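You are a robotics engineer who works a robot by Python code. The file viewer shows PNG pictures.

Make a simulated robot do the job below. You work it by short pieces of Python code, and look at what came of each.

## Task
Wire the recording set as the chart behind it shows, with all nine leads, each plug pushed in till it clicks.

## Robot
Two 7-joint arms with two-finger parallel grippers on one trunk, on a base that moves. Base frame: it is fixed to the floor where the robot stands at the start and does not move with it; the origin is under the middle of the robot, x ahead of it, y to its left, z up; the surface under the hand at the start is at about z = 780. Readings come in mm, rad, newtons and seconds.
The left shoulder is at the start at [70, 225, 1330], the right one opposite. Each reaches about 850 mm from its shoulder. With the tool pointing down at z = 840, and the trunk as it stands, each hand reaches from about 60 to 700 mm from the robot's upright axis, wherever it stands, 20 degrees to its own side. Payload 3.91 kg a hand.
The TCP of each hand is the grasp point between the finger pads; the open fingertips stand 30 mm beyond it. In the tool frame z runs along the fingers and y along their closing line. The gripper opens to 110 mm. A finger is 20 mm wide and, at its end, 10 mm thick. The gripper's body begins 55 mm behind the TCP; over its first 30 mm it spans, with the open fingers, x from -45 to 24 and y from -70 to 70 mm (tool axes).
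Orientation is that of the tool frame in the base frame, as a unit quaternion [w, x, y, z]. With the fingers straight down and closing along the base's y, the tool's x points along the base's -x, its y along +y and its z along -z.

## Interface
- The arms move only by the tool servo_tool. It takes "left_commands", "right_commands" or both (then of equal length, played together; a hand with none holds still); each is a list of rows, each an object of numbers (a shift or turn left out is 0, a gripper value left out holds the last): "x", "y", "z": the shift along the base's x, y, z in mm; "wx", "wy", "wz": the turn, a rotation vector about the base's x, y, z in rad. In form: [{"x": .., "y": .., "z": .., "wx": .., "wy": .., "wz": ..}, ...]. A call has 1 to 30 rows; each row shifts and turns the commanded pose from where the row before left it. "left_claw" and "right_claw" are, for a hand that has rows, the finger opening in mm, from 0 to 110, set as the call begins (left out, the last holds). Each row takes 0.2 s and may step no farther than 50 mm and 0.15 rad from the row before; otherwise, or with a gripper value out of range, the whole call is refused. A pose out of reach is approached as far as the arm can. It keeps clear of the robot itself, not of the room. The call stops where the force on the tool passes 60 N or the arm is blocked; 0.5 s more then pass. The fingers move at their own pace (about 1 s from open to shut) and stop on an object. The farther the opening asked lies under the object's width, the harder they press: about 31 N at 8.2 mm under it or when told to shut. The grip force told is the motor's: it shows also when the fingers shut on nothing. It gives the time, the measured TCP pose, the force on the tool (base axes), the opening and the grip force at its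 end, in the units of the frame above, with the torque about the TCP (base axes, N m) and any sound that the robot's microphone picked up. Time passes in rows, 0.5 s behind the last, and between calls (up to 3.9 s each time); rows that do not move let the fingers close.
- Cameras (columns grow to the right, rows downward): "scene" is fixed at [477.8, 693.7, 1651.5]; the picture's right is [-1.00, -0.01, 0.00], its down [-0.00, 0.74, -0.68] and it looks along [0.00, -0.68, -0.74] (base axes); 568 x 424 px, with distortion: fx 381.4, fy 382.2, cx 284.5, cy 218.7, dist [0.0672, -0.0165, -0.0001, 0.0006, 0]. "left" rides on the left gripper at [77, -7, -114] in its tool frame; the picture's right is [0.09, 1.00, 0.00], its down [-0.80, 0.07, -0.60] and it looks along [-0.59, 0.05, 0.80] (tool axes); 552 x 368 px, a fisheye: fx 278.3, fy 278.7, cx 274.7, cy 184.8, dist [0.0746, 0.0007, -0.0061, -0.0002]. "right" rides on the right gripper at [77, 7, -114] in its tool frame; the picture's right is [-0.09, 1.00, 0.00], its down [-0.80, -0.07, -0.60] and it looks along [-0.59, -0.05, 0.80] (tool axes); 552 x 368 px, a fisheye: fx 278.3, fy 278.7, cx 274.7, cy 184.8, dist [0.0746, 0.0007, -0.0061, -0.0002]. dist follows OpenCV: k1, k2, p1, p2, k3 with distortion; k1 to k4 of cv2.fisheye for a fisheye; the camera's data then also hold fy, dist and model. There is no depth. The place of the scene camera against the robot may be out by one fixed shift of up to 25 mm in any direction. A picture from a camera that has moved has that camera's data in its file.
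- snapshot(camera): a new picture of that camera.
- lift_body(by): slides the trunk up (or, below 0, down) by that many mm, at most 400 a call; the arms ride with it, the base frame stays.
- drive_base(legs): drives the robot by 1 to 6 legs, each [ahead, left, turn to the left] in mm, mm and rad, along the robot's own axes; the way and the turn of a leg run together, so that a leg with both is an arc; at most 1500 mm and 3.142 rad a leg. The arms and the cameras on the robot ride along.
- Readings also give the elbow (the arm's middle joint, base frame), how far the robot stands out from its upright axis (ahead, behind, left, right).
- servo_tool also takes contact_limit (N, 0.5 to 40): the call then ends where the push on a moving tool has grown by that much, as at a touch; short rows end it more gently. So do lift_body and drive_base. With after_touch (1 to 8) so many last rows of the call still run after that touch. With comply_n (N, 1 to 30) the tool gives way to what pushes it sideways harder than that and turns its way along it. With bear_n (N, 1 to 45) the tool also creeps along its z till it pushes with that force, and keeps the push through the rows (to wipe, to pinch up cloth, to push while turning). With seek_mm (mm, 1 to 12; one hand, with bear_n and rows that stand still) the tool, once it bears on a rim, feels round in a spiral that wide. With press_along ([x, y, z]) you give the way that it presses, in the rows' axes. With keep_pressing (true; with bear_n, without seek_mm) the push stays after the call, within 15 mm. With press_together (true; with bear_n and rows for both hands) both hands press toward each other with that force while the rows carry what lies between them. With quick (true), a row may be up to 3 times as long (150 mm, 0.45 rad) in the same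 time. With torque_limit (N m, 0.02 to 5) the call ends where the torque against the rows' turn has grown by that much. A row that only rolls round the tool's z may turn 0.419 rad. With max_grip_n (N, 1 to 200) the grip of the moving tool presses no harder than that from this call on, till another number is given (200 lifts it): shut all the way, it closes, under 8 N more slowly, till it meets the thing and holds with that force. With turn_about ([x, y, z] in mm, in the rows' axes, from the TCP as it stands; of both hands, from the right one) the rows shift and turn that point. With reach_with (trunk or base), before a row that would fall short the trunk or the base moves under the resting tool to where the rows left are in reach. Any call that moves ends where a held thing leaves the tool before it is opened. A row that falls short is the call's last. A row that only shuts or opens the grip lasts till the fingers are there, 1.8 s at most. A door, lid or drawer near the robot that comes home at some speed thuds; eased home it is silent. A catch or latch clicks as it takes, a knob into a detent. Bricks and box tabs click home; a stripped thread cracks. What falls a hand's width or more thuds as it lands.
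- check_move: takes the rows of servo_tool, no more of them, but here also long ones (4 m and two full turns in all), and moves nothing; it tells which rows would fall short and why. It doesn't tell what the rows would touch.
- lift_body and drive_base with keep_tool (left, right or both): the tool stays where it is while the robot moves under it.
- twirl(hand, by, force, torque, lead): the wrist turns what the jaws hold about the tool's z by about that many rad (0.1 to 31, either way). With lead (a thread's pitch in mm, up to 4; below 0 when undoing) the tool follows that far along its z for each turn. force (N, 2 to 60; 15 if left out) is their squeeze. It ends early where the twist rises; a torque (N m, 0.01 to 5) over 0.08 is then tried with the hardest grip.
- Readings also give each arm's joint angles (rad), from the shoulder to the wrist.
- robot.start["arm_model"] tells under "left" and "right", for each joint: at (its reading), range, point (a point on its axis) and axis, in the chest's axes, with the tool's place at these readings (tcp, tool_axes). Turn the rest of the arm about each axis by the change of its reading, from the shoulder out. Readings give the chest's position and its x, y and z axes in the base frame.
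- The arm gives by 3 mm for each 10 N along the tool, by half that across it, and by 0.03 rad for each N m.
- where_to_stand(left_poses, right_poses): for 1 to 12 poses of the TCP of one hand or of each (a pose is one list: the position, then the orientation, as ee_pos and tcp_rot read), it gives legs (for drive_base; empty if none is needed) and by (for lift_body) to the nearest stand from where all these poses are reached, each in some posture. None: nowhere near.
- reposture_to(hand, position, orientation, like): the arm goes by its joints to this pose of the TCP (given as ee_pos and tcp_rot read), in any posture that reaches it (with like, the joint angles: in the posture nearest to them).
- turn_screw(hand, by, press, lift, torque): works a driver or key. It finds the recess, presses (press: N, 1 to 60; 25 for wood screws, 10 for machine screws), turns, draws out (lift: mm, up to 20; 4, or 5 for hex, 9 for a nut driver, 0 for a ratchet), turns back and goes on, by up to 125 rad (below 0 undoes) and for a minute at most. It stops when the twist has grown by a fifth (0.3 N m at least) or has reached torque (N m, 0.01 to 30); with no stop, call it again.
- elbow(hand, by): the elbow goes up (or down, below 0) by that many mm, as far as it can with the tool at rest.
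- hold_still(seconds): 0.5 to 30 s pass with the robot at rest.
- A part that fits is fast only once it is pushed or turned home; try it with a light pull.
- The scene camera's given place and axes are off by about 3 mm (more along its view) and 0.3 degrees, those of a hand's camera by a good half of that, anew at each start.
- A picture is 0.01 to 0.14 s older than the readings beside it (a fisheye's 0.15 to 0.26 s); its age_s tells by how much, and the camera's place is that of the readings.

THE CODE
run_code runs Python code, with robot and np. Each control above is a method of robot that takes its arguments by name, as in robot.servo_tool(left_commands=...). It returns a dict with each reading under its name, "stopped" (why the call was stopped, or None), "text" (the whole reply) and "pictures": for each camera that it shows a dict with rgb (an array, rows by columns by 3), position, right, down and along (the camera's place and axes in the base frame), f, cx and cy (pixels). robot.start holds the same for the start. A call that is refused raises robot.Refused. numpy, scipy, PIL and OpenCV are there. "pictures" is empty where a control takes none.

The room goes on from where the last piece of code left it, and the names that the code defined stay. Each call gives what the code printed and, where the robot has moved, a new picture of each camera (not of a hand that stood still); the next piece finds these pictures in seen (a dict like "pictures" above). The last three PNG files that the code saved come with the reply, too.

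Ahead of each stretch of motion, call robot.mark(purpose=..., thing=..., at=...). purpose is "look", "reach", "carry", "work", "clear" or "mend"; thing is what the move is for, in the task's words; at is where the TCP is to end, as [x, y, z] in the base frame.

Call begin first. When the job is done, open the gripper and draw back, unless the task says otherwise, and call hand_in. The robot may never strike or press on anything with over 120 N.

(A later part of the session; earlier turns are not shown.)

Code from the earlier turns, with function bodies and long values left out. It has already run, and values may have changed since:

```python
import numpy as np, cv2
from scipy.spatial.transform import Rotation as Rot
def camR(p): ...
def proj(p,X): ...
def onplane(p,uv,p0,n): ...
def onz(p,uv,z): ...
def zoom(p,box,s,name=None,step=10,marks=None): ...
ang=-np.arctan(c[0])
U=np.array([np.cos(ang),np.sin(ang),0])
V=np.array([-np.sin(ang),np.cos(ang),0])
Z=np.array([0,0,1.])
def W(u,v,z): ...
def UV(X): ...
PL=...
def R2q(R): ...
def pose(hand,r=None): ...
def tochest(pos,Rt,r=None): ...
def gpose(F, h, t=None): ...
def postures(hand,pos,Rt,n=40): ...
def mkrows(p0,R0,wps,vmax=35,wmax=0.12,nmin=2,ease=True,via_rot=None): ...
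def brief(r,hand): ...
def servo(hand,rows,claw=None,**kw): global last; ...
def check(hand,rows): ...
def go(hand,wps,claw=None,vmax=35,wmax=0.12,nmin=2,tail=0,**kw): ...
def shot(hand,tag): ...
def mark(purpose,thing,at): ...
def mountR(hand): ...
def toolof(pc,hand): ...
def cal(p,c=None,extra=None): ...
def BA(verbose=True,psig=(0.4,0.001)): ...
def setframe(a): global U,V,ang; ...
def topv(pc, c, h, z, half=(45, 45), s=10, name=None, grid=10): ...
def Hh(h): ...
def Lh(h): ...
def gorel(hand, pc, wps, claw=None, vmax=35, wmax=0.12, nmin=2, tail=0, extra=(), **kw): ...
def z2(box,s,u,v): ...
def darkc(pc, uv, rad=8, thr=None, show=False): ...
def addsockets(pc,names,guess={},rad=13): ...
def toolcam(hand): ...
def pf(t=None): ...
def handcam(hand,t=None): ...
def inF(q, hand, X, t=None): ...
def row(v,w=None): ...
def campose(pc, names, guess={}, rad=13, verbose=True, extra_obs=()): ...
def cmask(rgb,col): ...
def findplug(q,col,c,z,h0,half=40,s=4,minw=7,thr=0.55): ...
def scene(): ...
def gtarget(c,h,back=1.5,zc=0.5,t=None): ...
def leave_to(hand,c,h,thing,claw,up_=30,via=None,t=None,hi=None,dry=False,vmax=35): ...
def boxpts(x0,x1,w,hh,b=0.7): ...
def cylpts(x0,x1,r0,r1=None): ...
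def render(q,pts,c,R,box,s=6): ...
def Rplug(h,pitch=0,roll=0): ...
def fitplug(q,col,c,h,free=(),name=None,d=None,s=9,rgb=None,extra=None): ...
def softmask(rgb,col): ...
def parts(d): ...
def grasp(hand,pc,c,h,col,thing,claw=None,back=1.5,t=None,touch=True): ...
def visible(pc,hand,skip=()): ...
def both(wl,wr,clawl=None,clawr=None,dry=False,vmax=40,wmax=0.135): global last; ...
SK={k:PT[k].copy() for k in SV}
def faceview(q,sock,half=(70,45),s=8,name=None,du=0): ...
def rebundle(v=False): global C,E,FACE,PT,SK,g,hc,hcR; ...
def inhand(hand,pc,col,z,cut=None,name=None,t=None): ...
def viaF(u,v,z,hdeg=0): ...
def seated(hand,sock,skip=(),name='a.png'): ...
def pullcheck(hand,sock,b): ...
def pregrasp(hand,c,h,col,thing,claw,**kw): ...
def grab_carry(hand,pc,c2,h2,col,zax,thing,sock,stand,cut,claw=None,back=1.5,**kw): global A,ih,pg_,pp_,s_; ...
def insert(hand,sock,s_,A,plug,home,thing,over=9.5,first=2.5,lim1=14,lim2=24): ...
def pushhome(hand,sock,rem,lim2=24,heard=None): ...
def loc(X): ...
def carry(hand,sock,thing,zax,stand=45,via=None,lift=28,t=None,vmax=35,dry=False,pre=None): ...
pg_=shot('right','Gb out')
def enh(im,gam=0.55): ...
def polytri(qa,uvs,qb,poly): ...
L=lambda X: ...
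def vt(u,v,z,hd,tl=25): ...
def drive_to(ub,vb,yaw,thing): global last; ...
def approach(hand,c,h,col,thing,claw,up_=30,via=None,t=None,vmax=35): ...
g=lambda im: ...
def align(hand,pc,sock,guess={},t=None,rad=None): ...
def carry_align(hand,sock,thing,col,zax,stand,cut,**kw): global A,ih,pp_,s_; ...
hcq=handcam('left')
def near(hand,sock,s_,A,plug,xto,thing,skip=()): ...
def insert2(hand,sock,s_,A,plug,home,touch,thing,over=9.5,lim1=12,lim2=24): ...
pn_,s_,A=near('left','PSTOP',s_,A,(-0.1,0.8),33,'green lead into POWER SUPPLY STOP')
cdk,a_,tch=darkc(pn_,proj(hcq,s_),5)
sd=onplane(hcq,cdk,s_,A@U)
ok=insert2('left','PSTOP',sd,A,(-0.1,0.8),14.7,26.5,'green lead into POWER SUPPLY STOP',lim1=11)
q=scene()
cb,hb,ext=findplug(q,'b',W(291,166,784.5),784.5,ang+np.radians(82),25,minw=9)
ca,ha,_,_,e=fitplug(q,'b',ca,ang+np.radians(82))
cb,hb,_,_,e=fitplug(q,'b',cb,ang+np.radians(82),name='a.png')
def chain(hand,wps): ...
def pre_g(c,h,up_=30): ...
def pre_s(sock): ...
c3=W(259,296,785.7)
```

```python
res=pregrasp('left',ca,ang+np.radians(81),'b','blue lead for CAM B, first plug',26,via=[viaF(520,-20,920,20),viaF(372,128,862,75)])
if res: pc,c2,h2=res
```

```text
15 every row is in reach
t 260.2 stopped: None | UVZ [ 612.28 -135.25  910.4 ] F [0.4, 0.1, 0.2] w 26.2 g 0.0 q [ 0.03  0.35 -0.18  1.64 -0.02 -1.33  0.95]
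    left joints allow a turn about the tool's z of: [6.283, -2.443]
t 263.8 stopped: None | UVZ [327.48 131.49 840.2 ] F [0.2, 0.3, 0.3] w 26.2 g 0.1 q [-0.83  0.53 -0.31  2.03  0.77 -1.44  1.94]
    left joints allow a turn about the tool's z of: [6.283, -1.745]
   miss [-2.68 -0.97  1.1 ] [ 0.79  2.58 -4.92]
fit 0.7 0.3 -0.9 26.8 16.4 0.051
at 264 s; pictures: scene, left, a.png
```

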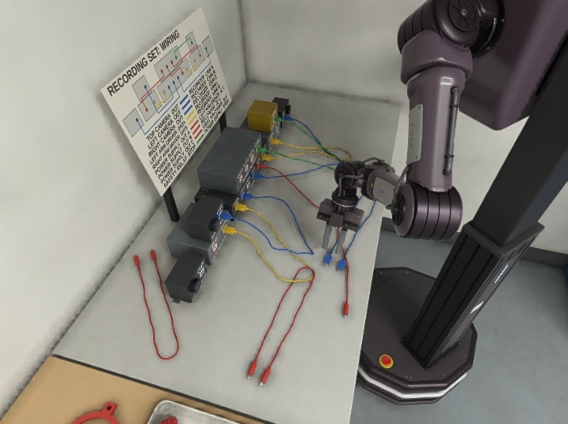

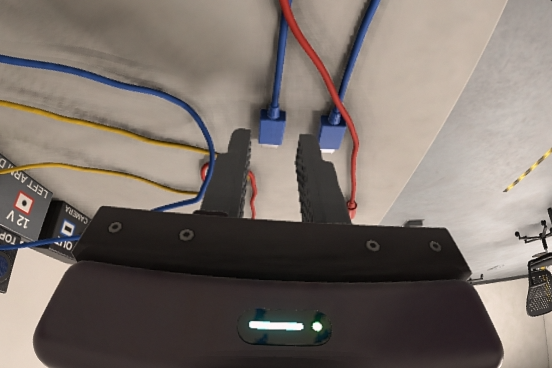

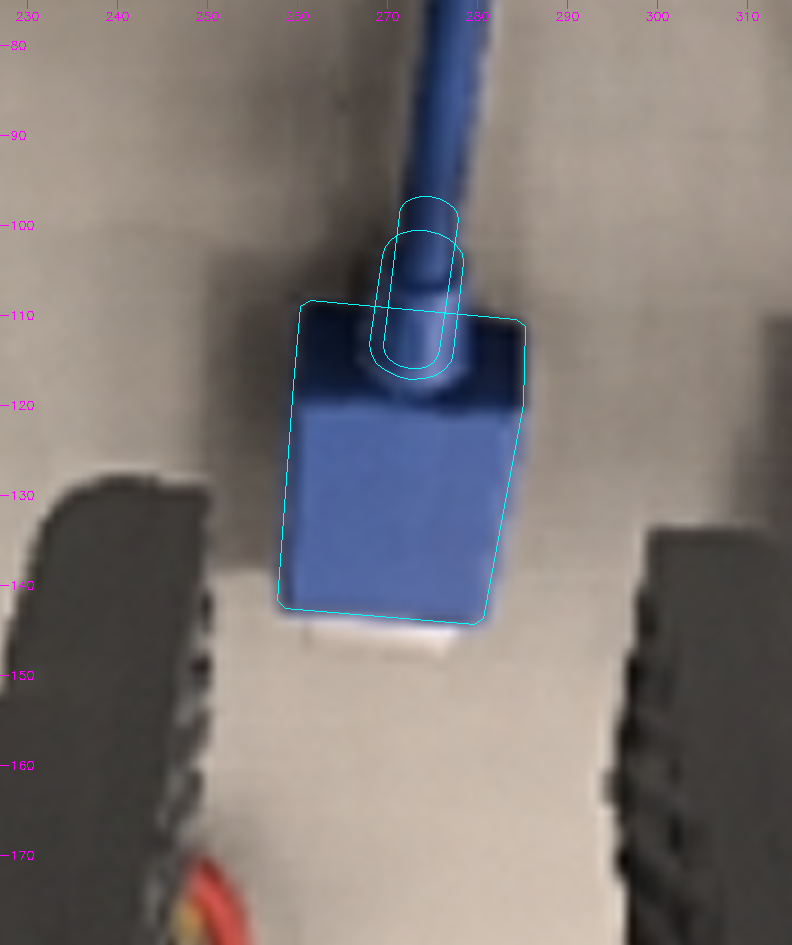

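```python
q=scene(); qh=cal(pc)
for uv in [(100,78),(170,100),(200,125),(211,160),(205,198)]:
    print(uv,[UV(onz(qh,uv,z)).round(0) for z in (783,800,820,840)],[proj(q,onz(qh,uv,z)).round(0) for z in (783,800,820,840)])
zoom(q,(250,200,370,300),8,'a.png',10)
```

```text
(100, 78) [array([436., 104., 783.]), array([420.,  92., 800.]), array([401.,  78., 820.]), array([382.,  64., 840.])] [array([297., 236.]), array([304., 231.]), array([312., 224.]), array([320., 217.])]
(170, 100) [array([397., 130., 783.]), array([386., 115., 800.]), array([373.,  96., 820.]), array([360.,  78., 840.])] [array([308., 246.]), array([313., 239.]), array([320., 231.]), array([326., 222.])]
(200, 125) [array([384., 156., 783.]), array([375., 137., 800.]), array([364., 115., 820.]), array([353.,  92., 840.])] [array([310., 254.]), array([315., 246.]), array([321., 236.]), array([327., 227.])]
(211, 160) [array([388., 200., 783.]), array([378., 175., 800.]), array([367., 146., 820.]), array([355., 116., 840.])] [array([305., 266.]), array([311., 256.]), array([318., 244.]), array([325., 233.])]
(205, 198) [array([416., 272., 783.]), array([402., 237., 800.]), array([386., 196., 820.]), array([370., 156., 840.])] [array([288., 285.]), array([296., 272.]), array([306., 257.]), array([316., 242.])]
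at 264 s; pictures: a.png
```

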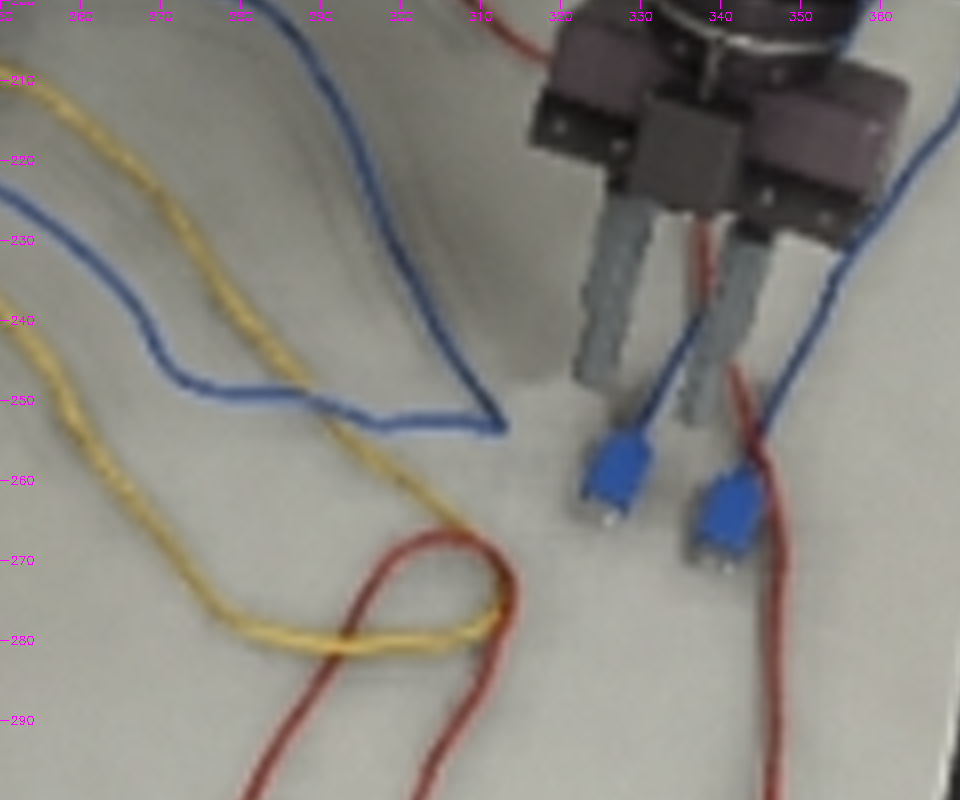

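```python
grab_carry('left',pc,c2,h2,'b',-0.4,'blue lead for CAM B, first plug','CAMB',44,166,lift=40,via=[viaF(435,55,842,35)])
```

```text
t 266.5 stopped: stopped in row 11 (left hand): the force on the tool changed by as much as was asked; the commanded pose now lies on the row's line, as far along as the tool got | UVZ [331.47 147.39 811.2 ] F [-0.2, -0.1, 0.6] w 26.2 g 0.0 q [-0.85  0.41 -0.21  1.94  0.65 -1.34  1.92]
    left joints allow a turn about the tool's z of: [6.283, -1.92]
    stopped in row 11 (left hand): the force on the tool changed by as much as was asked; the commanded pose now lies on the row's line, as far along as the tool got
corner z 779.8
t 267.5 stopped: None | UVZ [331.22 147.53 811.3 ] F [0.8, 0.4, -0.3] w 15.7 g 30.9 q [-0.84  0.42 -0.21  1.94  0.65 -1.34  1.93]
    left joints allow a turn about the tool's z of: [6.283, -1.92]
in hand blue lead for CAM B, first plug grip [ 1.54 -0.1  -0.4 ] -0.9 0.103
14 every row is in reach
t 270.8 stopped: None | UVZ [581.79 -36.12 841.3 ] F [-1.0, 0.3, 0.4] w 15.7 g 30.6 q [-0.24  0.5  -0.1   1.67 -0.2  -1.08  1.2 ]
    left joints allow a turn about the tool's z of: [5.934, -2.094]
   miss [0.15 0.26 0.62] [3.3  2.69 5.65]
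n 1 adj [-0.31 -0.54  0.42  1.19 -1.71 -1.32] res 0.03469330292679729
socket in F [43.35 -0.43 -1.55] direct [43.36  0.54 -1.18] False U in F [100.    -0.48   0.36] Z in F [ -0.36  -0.08 100.  ]
in hand CAMB pre [ 1.81  0.26 -0.4 ] -0.1 0.069
at 271 s; pictures: scene, left, b.png
```

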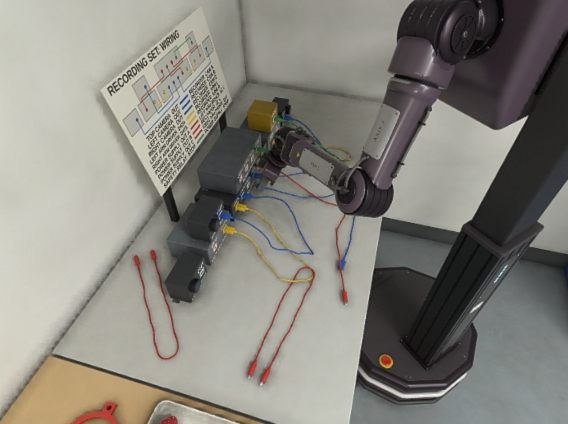

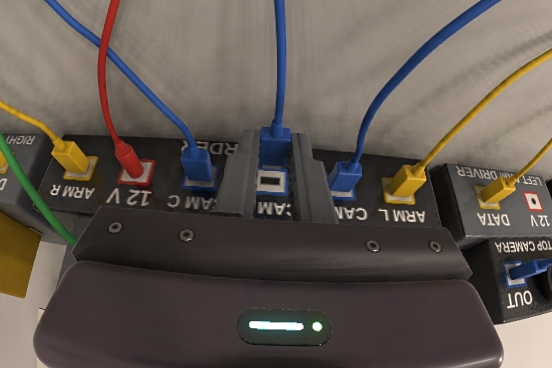

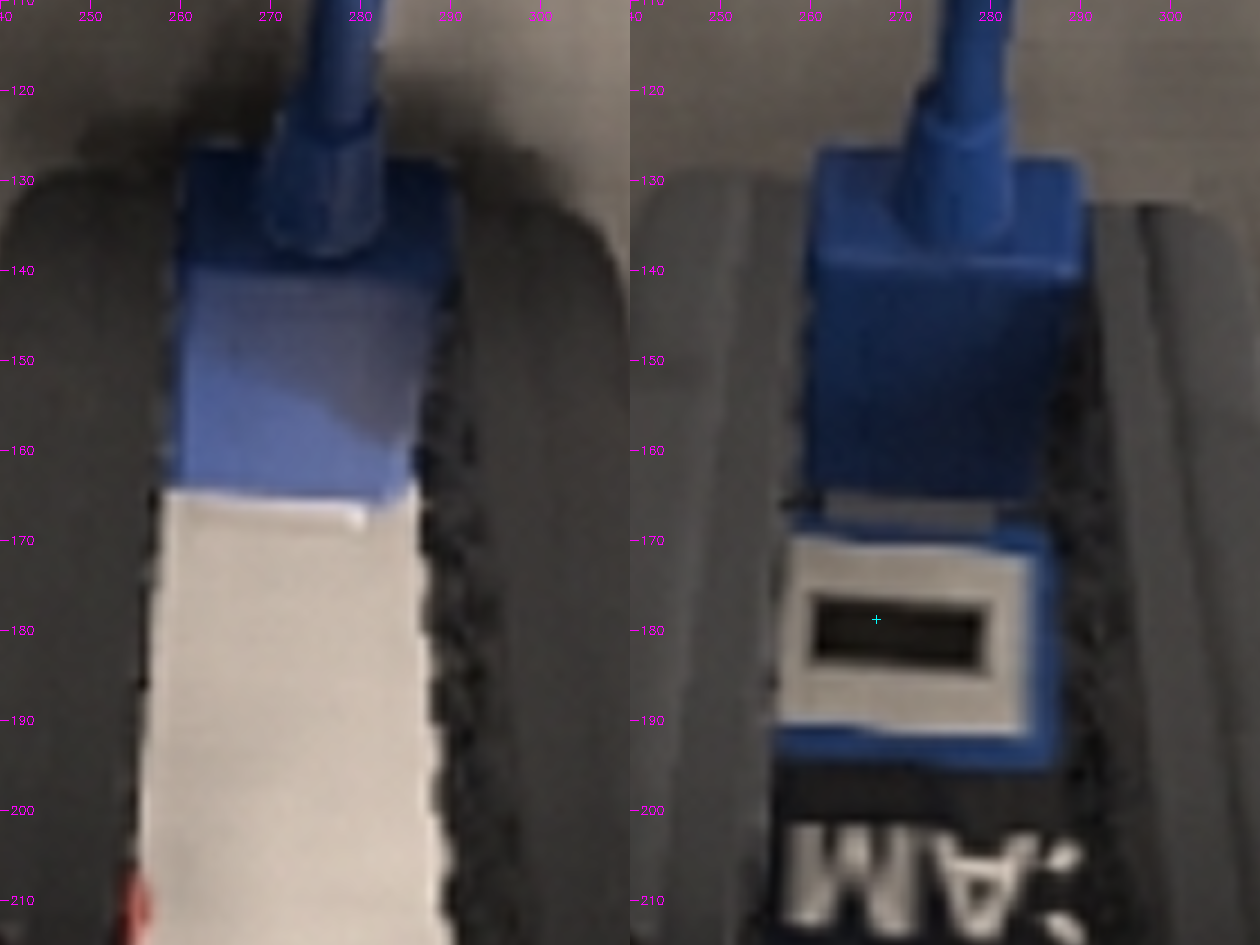

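```python
pn_,s_,A=near('left','CAMB',s_,A,(0.3,-0.4),31,'blue lead into CAM B')
cdk,a_,tch=darkc(pn_,proj(hcq,s_),12); print(cdk,a_,tch,onplane(hcq,cdk,s_,A@U))
```

```text
to go [12.35  0.3  -0.82]
t 271.7 stopped: None | UVZ [594.11 -36.65 841.6 ] F [0.2, 0.2, 0.1] w 15.7 g 30.5 q [-0.21  0.5  -0.09  1.63 -0.22 -1.07  1.19]
    left joints allow a turn about the tool's z of: [5.934, -2.269]
Traceback (most recent call last):
  File "code116", line 1, in <module>
    pn_,s_,A=near('left','CAMB',s_,A,(0.3,-0.4),31,'blue lead into CAM B')
             ~~~~^^^^^^^^^^^^^^^^^^^^^^^^^^^^^^^^^^^^^^^^^^^^^^^^^^^^^^^^^
  File "code104", line 7, in near
    p_=shot(hand,sock+' near'); q=campose(p_,visible(p_,hand,[sock]+list(skip)),{},13); s=inF(q,hand,SK[sock]); hc=handcam(hand); A2=camR(hc)@camR(q).T
                                  ~~~~~~~^^^^^^^^^^^^^^^^^^^^^^^^^^^^^^^^^^^^^^^^^^^^^
  File "code22", line 11, in campose
    s=least_squares(res,np.zeros(6),x_scale=[1]*3+[.003]*3)
  File "code22", line 10, in res
    qq=cal(pc,extra=e); return np.r_[np.concatenate([(proj(qq,X)-c)/0.2 for X,c in ob]),e/([0.8]*3+[0.0025]*3)]
                                     ~~~~~~~~~~~~~~^^^^^^^^^^^^^^^^^^^^^^^^^^^^^^^^^^^^
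ValueError: need at least one array to concatenate
at 272 s; pictures: scene, left
```

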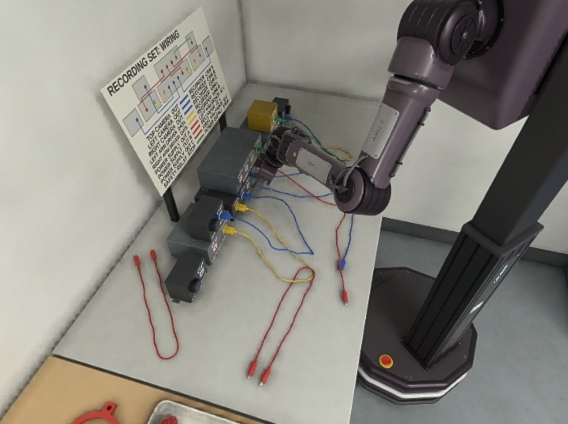

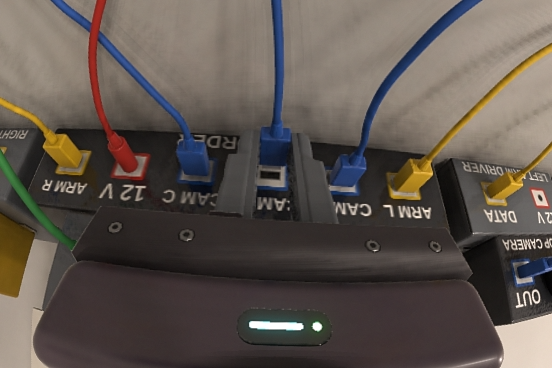

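```python
_campose=campose
def campose(pc,names,guess={},rad=13,verbose=True,extra_obs=()):
    try: return _campose(pc,names,guess,rad,verbose,extra_obs)
    except ValueError: print('no sockets seen'); return cal(pc)
pn_=shot('left','CAMB near'); qn=cal(pn_)
cl,_,tl=darkc(pn_,proj(qn,SK['LD12']),8); print(cl,proj(qn,SK['LD12']),tl)
zoom(pn_,(250,150,295,200),16,'b.png',5,marks=[proj(qn,SK['CAMB']),proj(hcq,np.array([31,0.3,-0.4]))]); print(inF(qn,'left',SK['CAMB']))
cdk,a_,tch=darkc(pn_,(270.5,175),12); print(cdk,a_,tch)
qn=campose(pn_,[],extra_obs=[('LD12',cl),('CAMB',cdk)]); s_=inF(qn,'left',SK['CAMB']); A=camR(hcq)@camR(qn).T; print(s_)
```

```text
[539.73 197.42] [541.52 194.78] False
[31.4   0.3  -1.91]
[269.13 174.67] 164.75 False
n 2 adj [ 0.38 -1.9  -0.81  3.42  2.66 -0.03] res 0.08022698618904656
[33.41 -0.35 -0.05]
at 272 s; pictures: b.png
```

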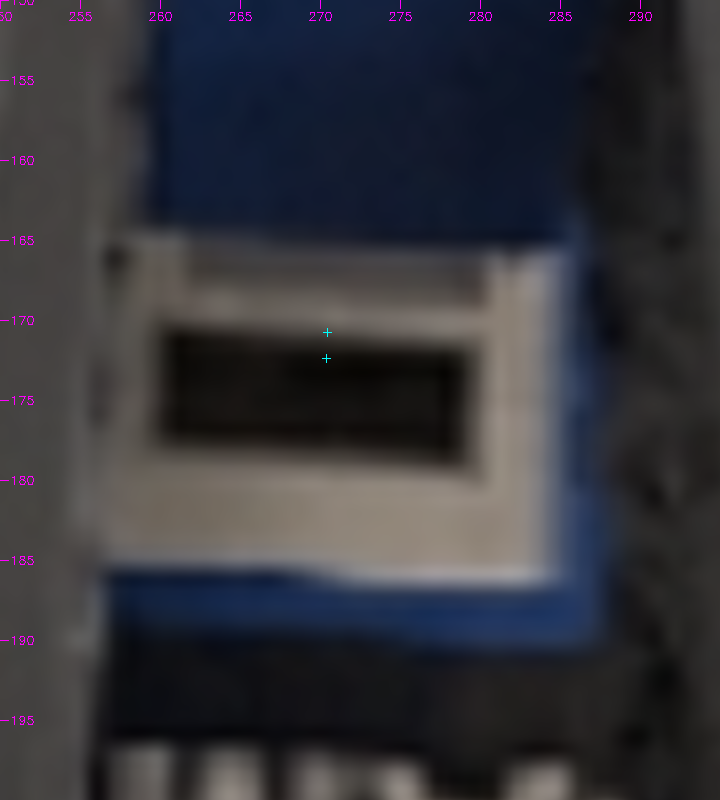

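```python
ok=insert2('left','CAMB',np.array([33.1,-0.35,0.1]),A,(0.3,-0.4),15.3,23.5,'blue lead into CAM B',lim1=14); print(ok)
ps=seated('left','CAMB',name='b.png')
```

```text
to go [17.81 -0.49  0.43]
t 273.0 stopped: None | UVZ [605.47 -36.01 841.8 ] F [-6.9, 3.8, 2.1] w 15.7 g 31.5 q [-0.17  0.48 -0.07  1.58 -0.25 -1.07  1.17]
    left joints allow a turn about the tool's z of: [5.934, -2.269]
moved [11.36  0.64  0.2 ] force [-7.68  1.76  2.1 ]
t 274.3 stopped: None | UVZ [611.39 -35.98 841.7 ] F [-17.8, 8.7, 5.2] w 15.7 g 31.3 q [-0.14  0.47 -0.05  1.55 -0.28 -1.08  1.16]
    left joints allow a turn about the tool's z of: [5.934, -2.269]
    heard: snap
moved [ 5.92  0.03 -0.1 ] force [-19.5    3.48   5.2 ] heard snap
t 275.6 stopped: None | UVZ [610.82 -35.83 841.2 ] F [1.9, 0.7, 1.6] w 15.7 g 31.3 q [-0.17  0.49 -0.07  1.58 -0.24 -1.06  1.17]
    left joints allow a turn about the tool's z of: [5.934, -2.269]
pull 10.8 moved [-0.56  0.15 -0.5 ] force [1.63 1.19 1.6 ] None
t 276.2 stopped: None | UVZ [610.82 -35.83 841.2 ] F [3.9, -1.6, -2.0] w 15.7 g 31.3 q [-0.17  0.49 -0.07  1.58 -0.24 -1.06  1.17]
    left joints allow a turn about the tool's z of: [5.934, -2.269]
pull 1.4 moved [-0.56  0.15 -0.5 ] force [ 4.19 -0.47 -2.  ] None
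True
no sockets seen
seated socket in F [14.7  -0.42  0.86]
at 276 s; pictures: scene, left, b.png
```

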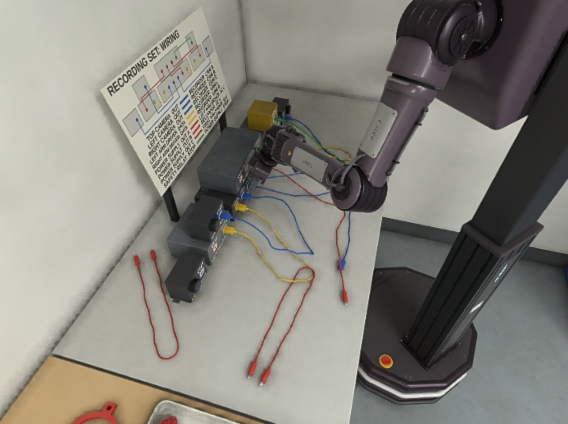

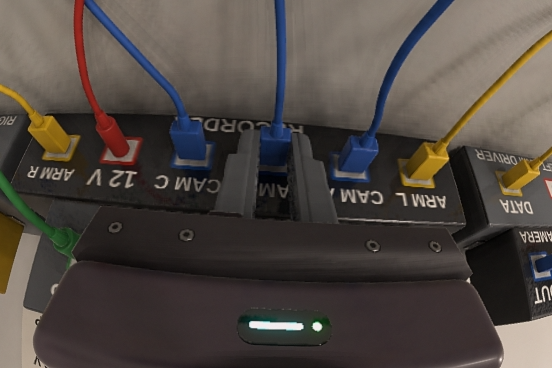

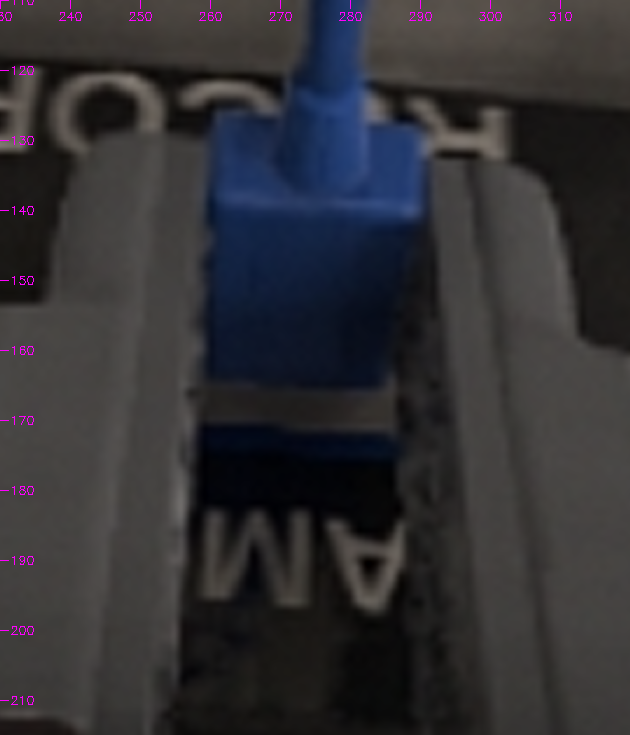

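```python
q=scene()
topv(q,W(380,120,783),ang,783,half=(260,180),s=2.4,name='b.png',grid=50)
c,h,ext=findplug(q,'r',onz(q,(344,297),785.7),785.7,ang+np.pi/2,30); print(UV(c),np.degrees(h-ang),np.round(ext,1))
topv(q,c,h,785.5,half=(35,35),s=8,name='a.png')
c=c+2.5*Hh(h)
via3=[viaF(510,60,868,20),viaF(340,225,860,85)]
leave_to('left',c,h,'red',22,via=via3,dry=True)
print(chain('left',[viaF(590,-36,840)]+via3+pre_g(c,h)+[viaF(400,230,860,55),viaF(490,70,895,15)]+pre_s('OUTB')))
```

```text
[268.7  261.91 785.7 ] 106.24573111768241 [-16.4  15.1  -5.7   5.8]
17 every row is in reach
every row is in reach
at 276 s; pictures: scene, b.png, a.png
```

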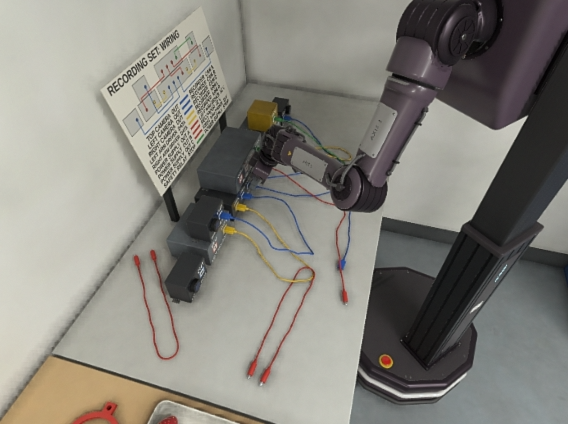

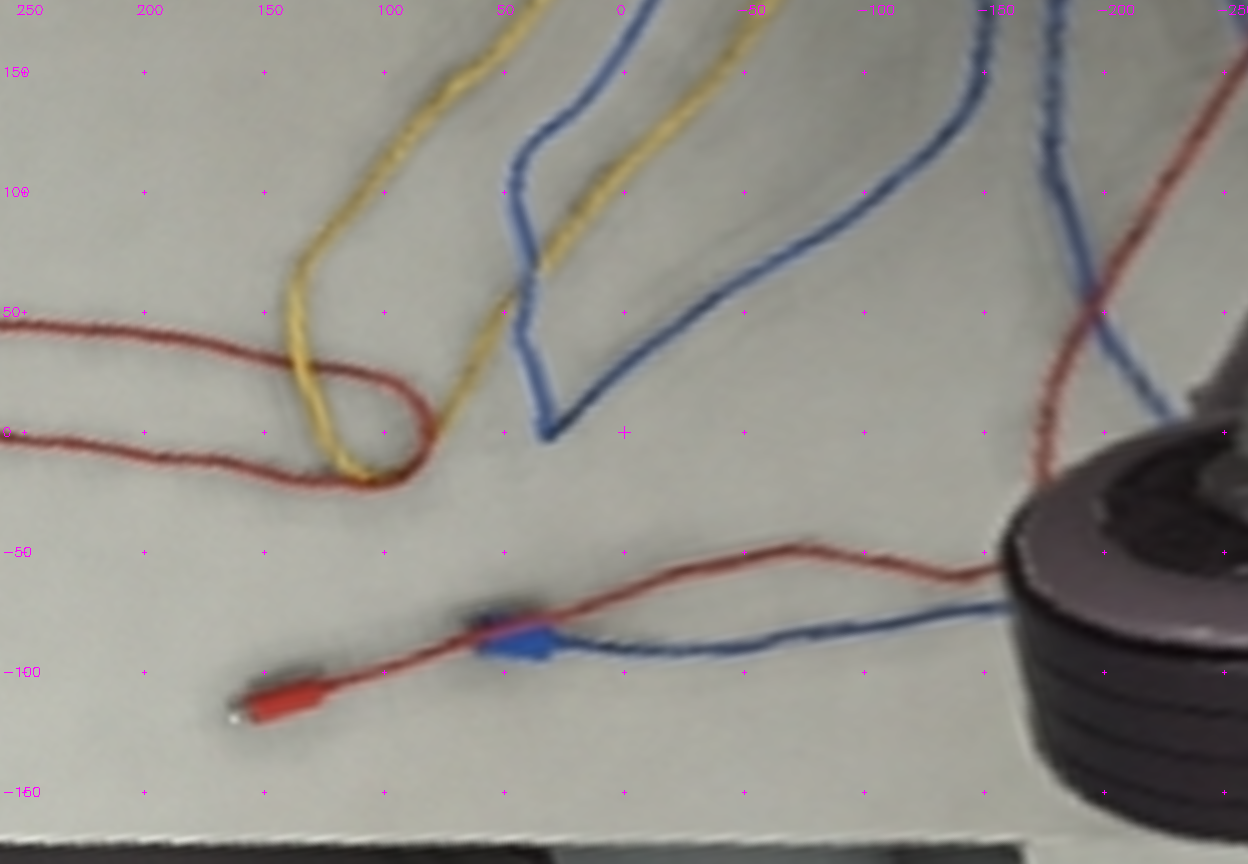

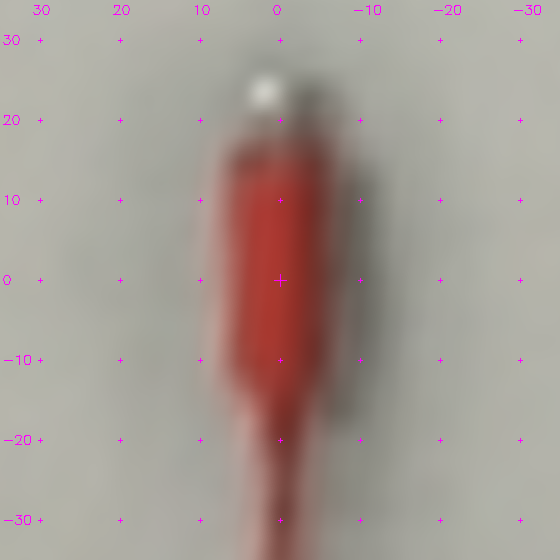

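```python
res=pregrasp('left',c,h,'r','red lead for OUT B, second plug',22,via=via3)
if res: pc,c2,h2=res
```

```text
17 every row is in reach
t 277.9 stopped: None | UVZ [610.99 -35.68 841.8 ] F [0.4, -0.5, -1.2] w 21.8 g 0.0 q [-0.17  0.49 -0.07  1.58 -0.24 -1.07  1.16]
    left joints allow a turn about the tool's z of: [5.934, -2.269]
t 282.0 stopped: None | UVZ [272.86 237.15 839.7 ] F [-0.3, 0.5, 0.2] w 21.8 g 0.0 q [-1.05 -0.1   0.27  2.05  0.47 -1.26  1.87]
    left joints allow a turn about the tool's z of: [6.283, -0.524]
   miss [-2.65 -1.37  0.6 ] [-1.58 -7.83 -2.73]
fit 0.8 0.9 1.3 26.7 11.4 0.117
at 282 s; pictures: scene, left, a.png
```

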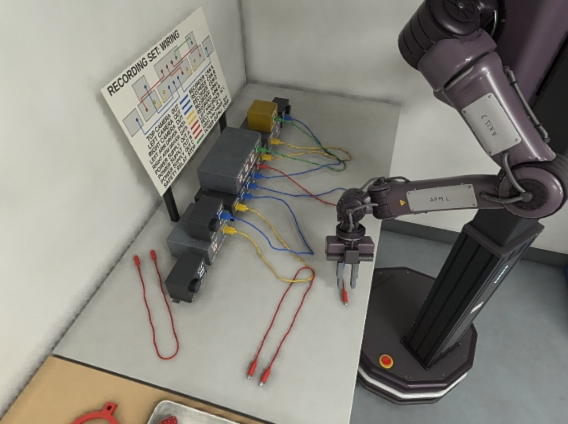

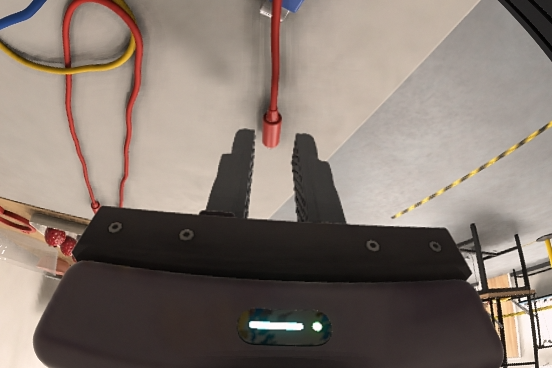

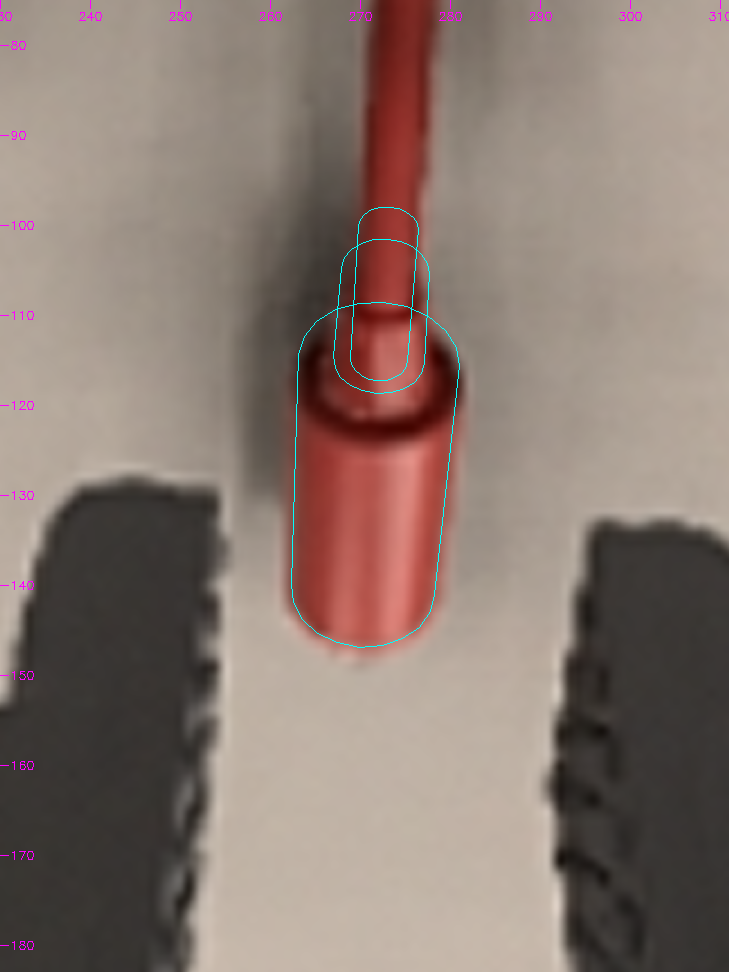

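```python
grab_carry('left',pc,c2,h2,'r',0.7,'red lead for OUT B, second plug','OUTB',46,169,lift=45,via=[viaF(400,230,875,55),viaF(490,70,900,15)])
```

```text
t 284.6 stopped: stopped in row 10 (left hand): the force on the tool changed by as much as was asked; the commanded pose now lies on the row's line, as far along as the tool got | UVZ [270.39 252.36 811.1 ] F [-0.2, -0.1, -0.2] w 21.8 g 0.2 q [-0.98 -0.16  0.36  1.94  0.4  -1.2   1.85]
    left joints allow a turn about the tool's z of: [6.283, 0.0]
    stopped in row 10 (left hand): the force on the tool changed by as much as was asked; the commanded pose now lies on the row's line, as far along as the tool got
corner z 779.7
t 285.8 stopped: None | UVZ [271.56 253.   812.1 ] F [-0.4, 1.2, 0.0] w 10.7 g 31.4 q [-0.98 -0.16  0.36  1.94  0.41 -1.21  1.85]
    left joints allow a turn about the tool's z of: [6.283, 0.0]
in hand red lead for OUT B, second plug grip [1.06 0.38 0.7 ] -0.6 0.163
19 every row is in reach
t 290.5 stopped: None | UVZ [578.39 -39.17 909.4 ] F [0.0, -0.3, -0.2] w 10.7 g 31.0 q [-0.29  0.37  0.08  1.87 -0.26 -1.27  1.05]
    left joints allow a turn about the tool's z of: [5.585, -2.618]
   miss [-1.16 -2.89 -0.11] [ 5.23  3.96 -2.41]
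n 2 adj [-0.86 -0.83  0.29  1.62 -2.97 -0.93] res 0.04405676434589623
socket in F [47.1   3.49  1.94] direct [47.1  3.6  2. ] False U in F [100.     0.28   0.87] Z in F [ -0.87   0.28 100.  ]
in hand OUTB pre [1.76 0.51 0.7 ] -0.4 0.128
at 291 s; pictures: scene, left, b.png
```

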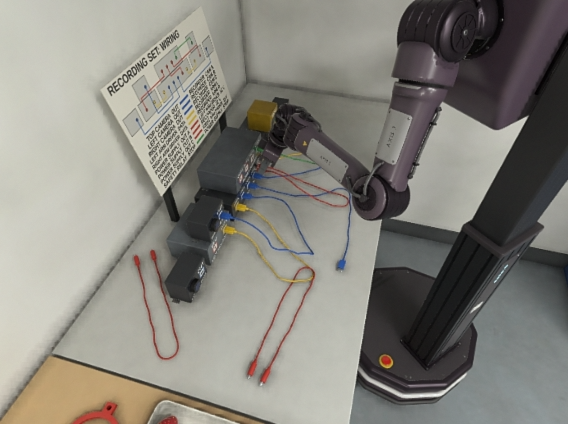

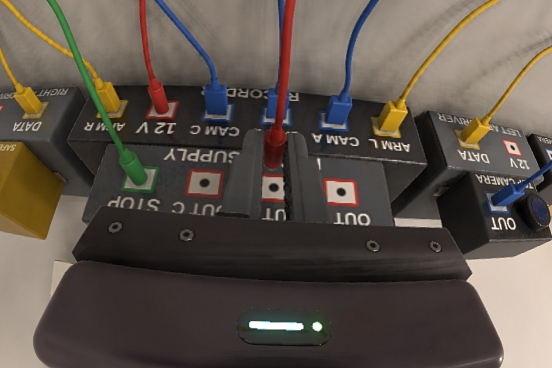

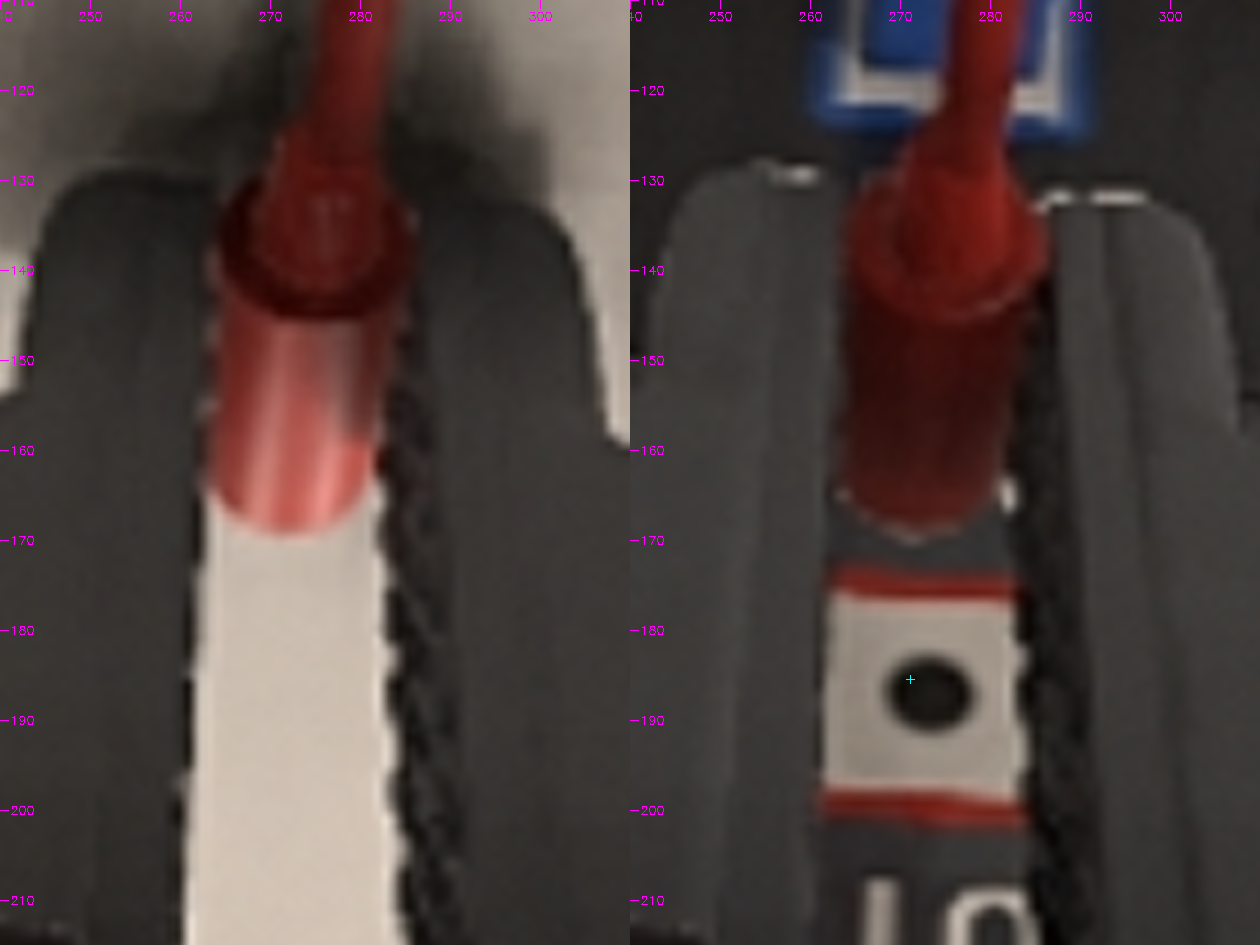

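```python
rgbc=np.where((np.arange(368)>171)[:,None,None],np.uint8(70),pg_['rgb'])
o=fitplug(hcq,'r',[1,0.4,1.2],0,free=('pitch',),rgb=pg_['rgb'],name='a.png'); print(o[0],np.degrees(o[1]),np.degrees(o[3]),o[4])
def nearR(hand,sock,s_,A,tip,gap,pitch,thing,yaw=0):
    p0,R0=pose(hand); pF,RF=gpose(np.zeros(3),0)
    tipT=RF.T@(np.array(tip)-pF); X0=p0+R0@tipT
    D=A.T@(s_-np.array(tip))-gap*U; dU=D@U; lat=D-dU*U; print('to go',UV(D))
    Rn=Rot.from_rotvec(-np.radians(pitch)*V+np.radians(yaw)*Z).as_matrix()@R0; pn=X0+D-Rn@tipT; d=pn-p0; w=Rot.from_matrix(Rn@R0.T).as_rotvec(); dU=d@U; lat=d-dU*U
    mark('work',thing,pn); rows=[]
    for a,b in((0.4,0.7),(0.4,0.3),(0.2,0)):
        r_=row(a*dU*U+b*lat); r_.update(wx=float(b*w[0]),wy=float(b*w[1]),wz=float(b*w[2])); rows.append(r_)
    servo(hand,rows+[{'x':0}])
    p_=shot(hand,sock+' near'); q=campose(p_,visible(p_,hand,[sock]),{},13); s=inF(q,hand,SK[sock]); hc=handcam(hand); A2=camR(hc)@camR(q).T
    tgt_=np.array(tip)+(A2@U)*(s[0]-tip[0])/(A2@U)[0]
    cdk,a_,tch=darkc(p_,proj(hc,s),7); sd=onplane(hc,cdk,s,A2@U)
    print('socket in F',s,'direct',sd,a_,tch,'aim',tgt_,'U in F',100*A2@U)
    zoom(p_,(250,150,295,200),16,'b.png',5,marks=[proj(q,SK[sock]),proj(hc,tgt_)])
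    return p_,(s if tch else sd),A2
pn_,s_,A=nearR('left','OUTB',s_,A,(24,0.5,0.3),8,3.0,'red lead into OUT B')
```

```text
[0.23 0.36 1.2 ] -0.7253984971504213 1.5521597616743807 0.14507043592716784
to go [15.13  3.03  1.51]
t 291.6 stopped: None | UVZ [593.57 -35.14 908.4 ] F [0.4, 0.4, -0.1] w 10.7 g 31.2 q [-0.29  0.43  0.05  1.85 -0.21 -1.22  1.06]
    left joints allow a turn about the tool's z of: [5.585, -2.443]
n 2 adj [-1.36 -0.44 -0.9   1.01 -1.62  0.53] res 0.07642539341409815
socket in F [33.16 -0.58 -0.53] direct [33.12 -0.69 -1.55] 102.859375 True aim [33.16  0.51 -0.09] U in F [99.91  0.11 -4.24]
at 292 s; pictures: scene, left, a.png, b.png
```

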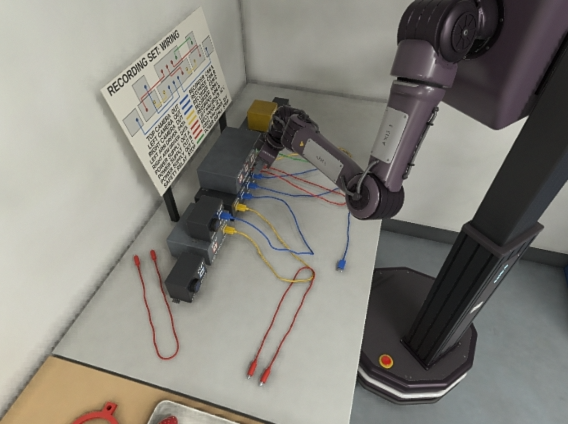

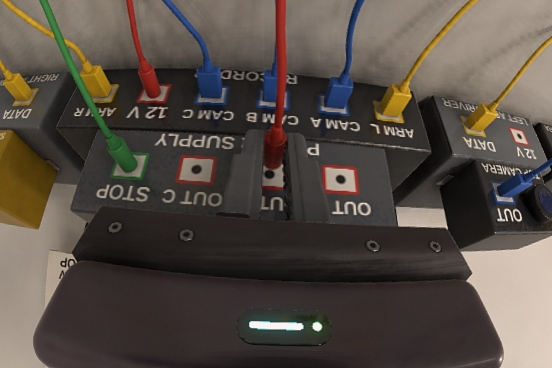

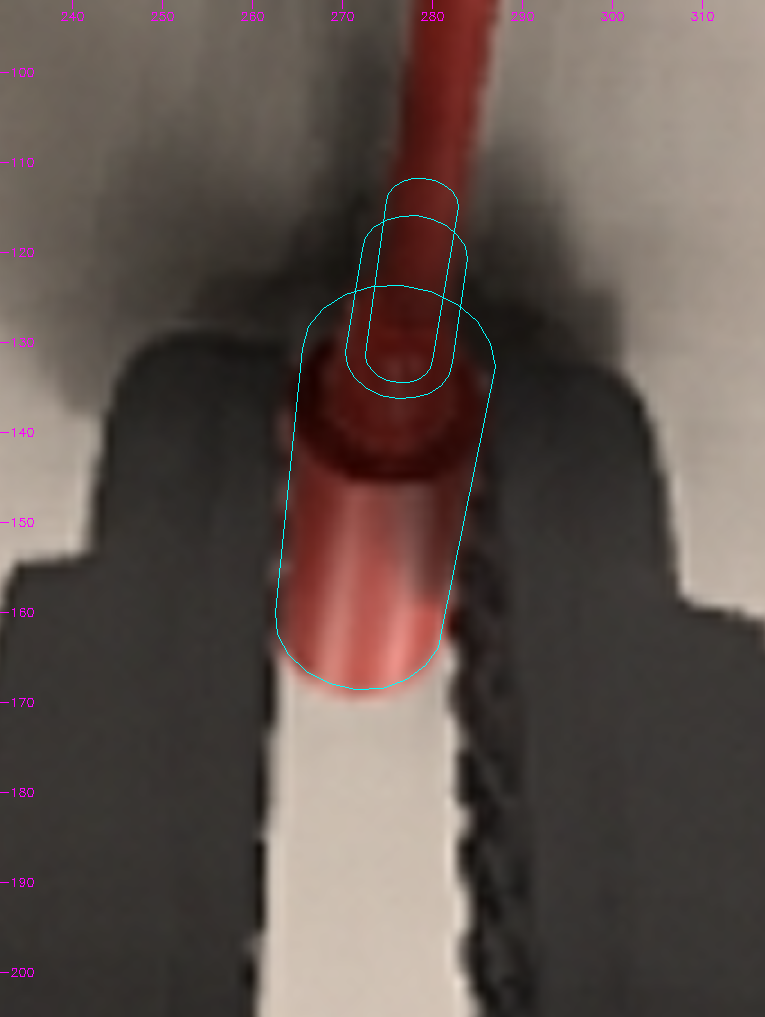

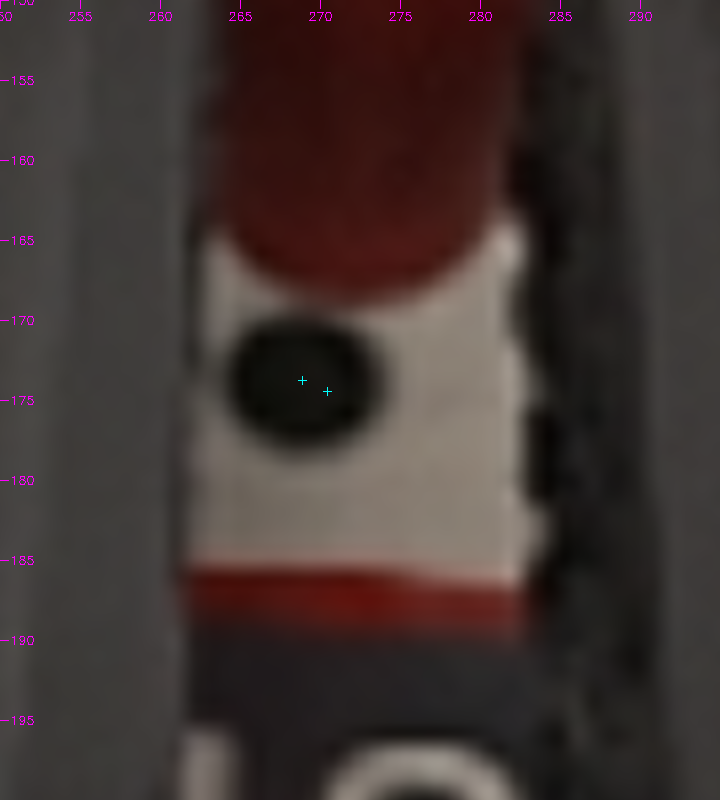

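```python
ok=insert2('left','OUTB',s_,A,(0.5,0.75),15.3,24,'red lead into OUT B',lim1=12); print(ok)
ps=seated('left','OUTB',name='b.png')
```

```text
to go [17.9  -1.1  -0.52]
t 293.1 stopped: None | UVZ [605.11 -36.22 908.8 ] F [-5.9, 2.5, 1.5] w 10.7 g 31.0 q [-0.24  0.43  0.05  1.81 -0.23 -1.22  1.05]
    left joints allow a turn about the tool's z of: [5.585, -2.443]
moved [11.54 -1.07  0.4 ] force [-6.36  0.78  1.5 ]
t 294.4 stopped: None | UVZ [609.9  -35.16 908.8 ] F [-18.1, 7.0, 3.0] w 10.7 g 31.0 q [-0.21  0.41  0.07  1.78 -0.26 -1.23  1.03]
    left joints allow a turn about the tool's z of: [5.585, -2.443]
    heard: snap
moved [4.79 1.06 0.  ] force [-19.33   1.76   3.  ] heard snap
t 295.5 stopped: None | UVZ [609.56 -35.05 908.4 ] F [1.5, -0.6, -2.2] w 10.7 g 31.2 q [-0.24  0.43  0.06  1.8  -0.22 -1.22  1.04]
    left joints allow a turn about the tool's z of: [5.585, -2.443]
pull 10.7 moved [-0.34  0.11 -0.4 ] force [ 1.61 -0.16 -2.2 ] None
t 296.2 stopped: None | UVZ [609.53 -34.95 908.3 ] F [2.9, -2.0, -3.0] w 10.7 g 31.1 q [-0.24  0.43  0.06  1.81 -0.22 -1.21  1.04]
    left joints allow a turn about the tool's z of: [5.585, -2.443]
pull 1.4 moved [-0.37  0.21 -0.5 ] force [ 3.34 -1.13 -3.  ] None
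True
n 3 adj [-1.48 -1.51 -1.02  2.37 -1.74  0.63] res 0.1723944686930281
seated socket in F [15.47  0.    0.32]
at 296 s; pictures: scene, left, b.png
```

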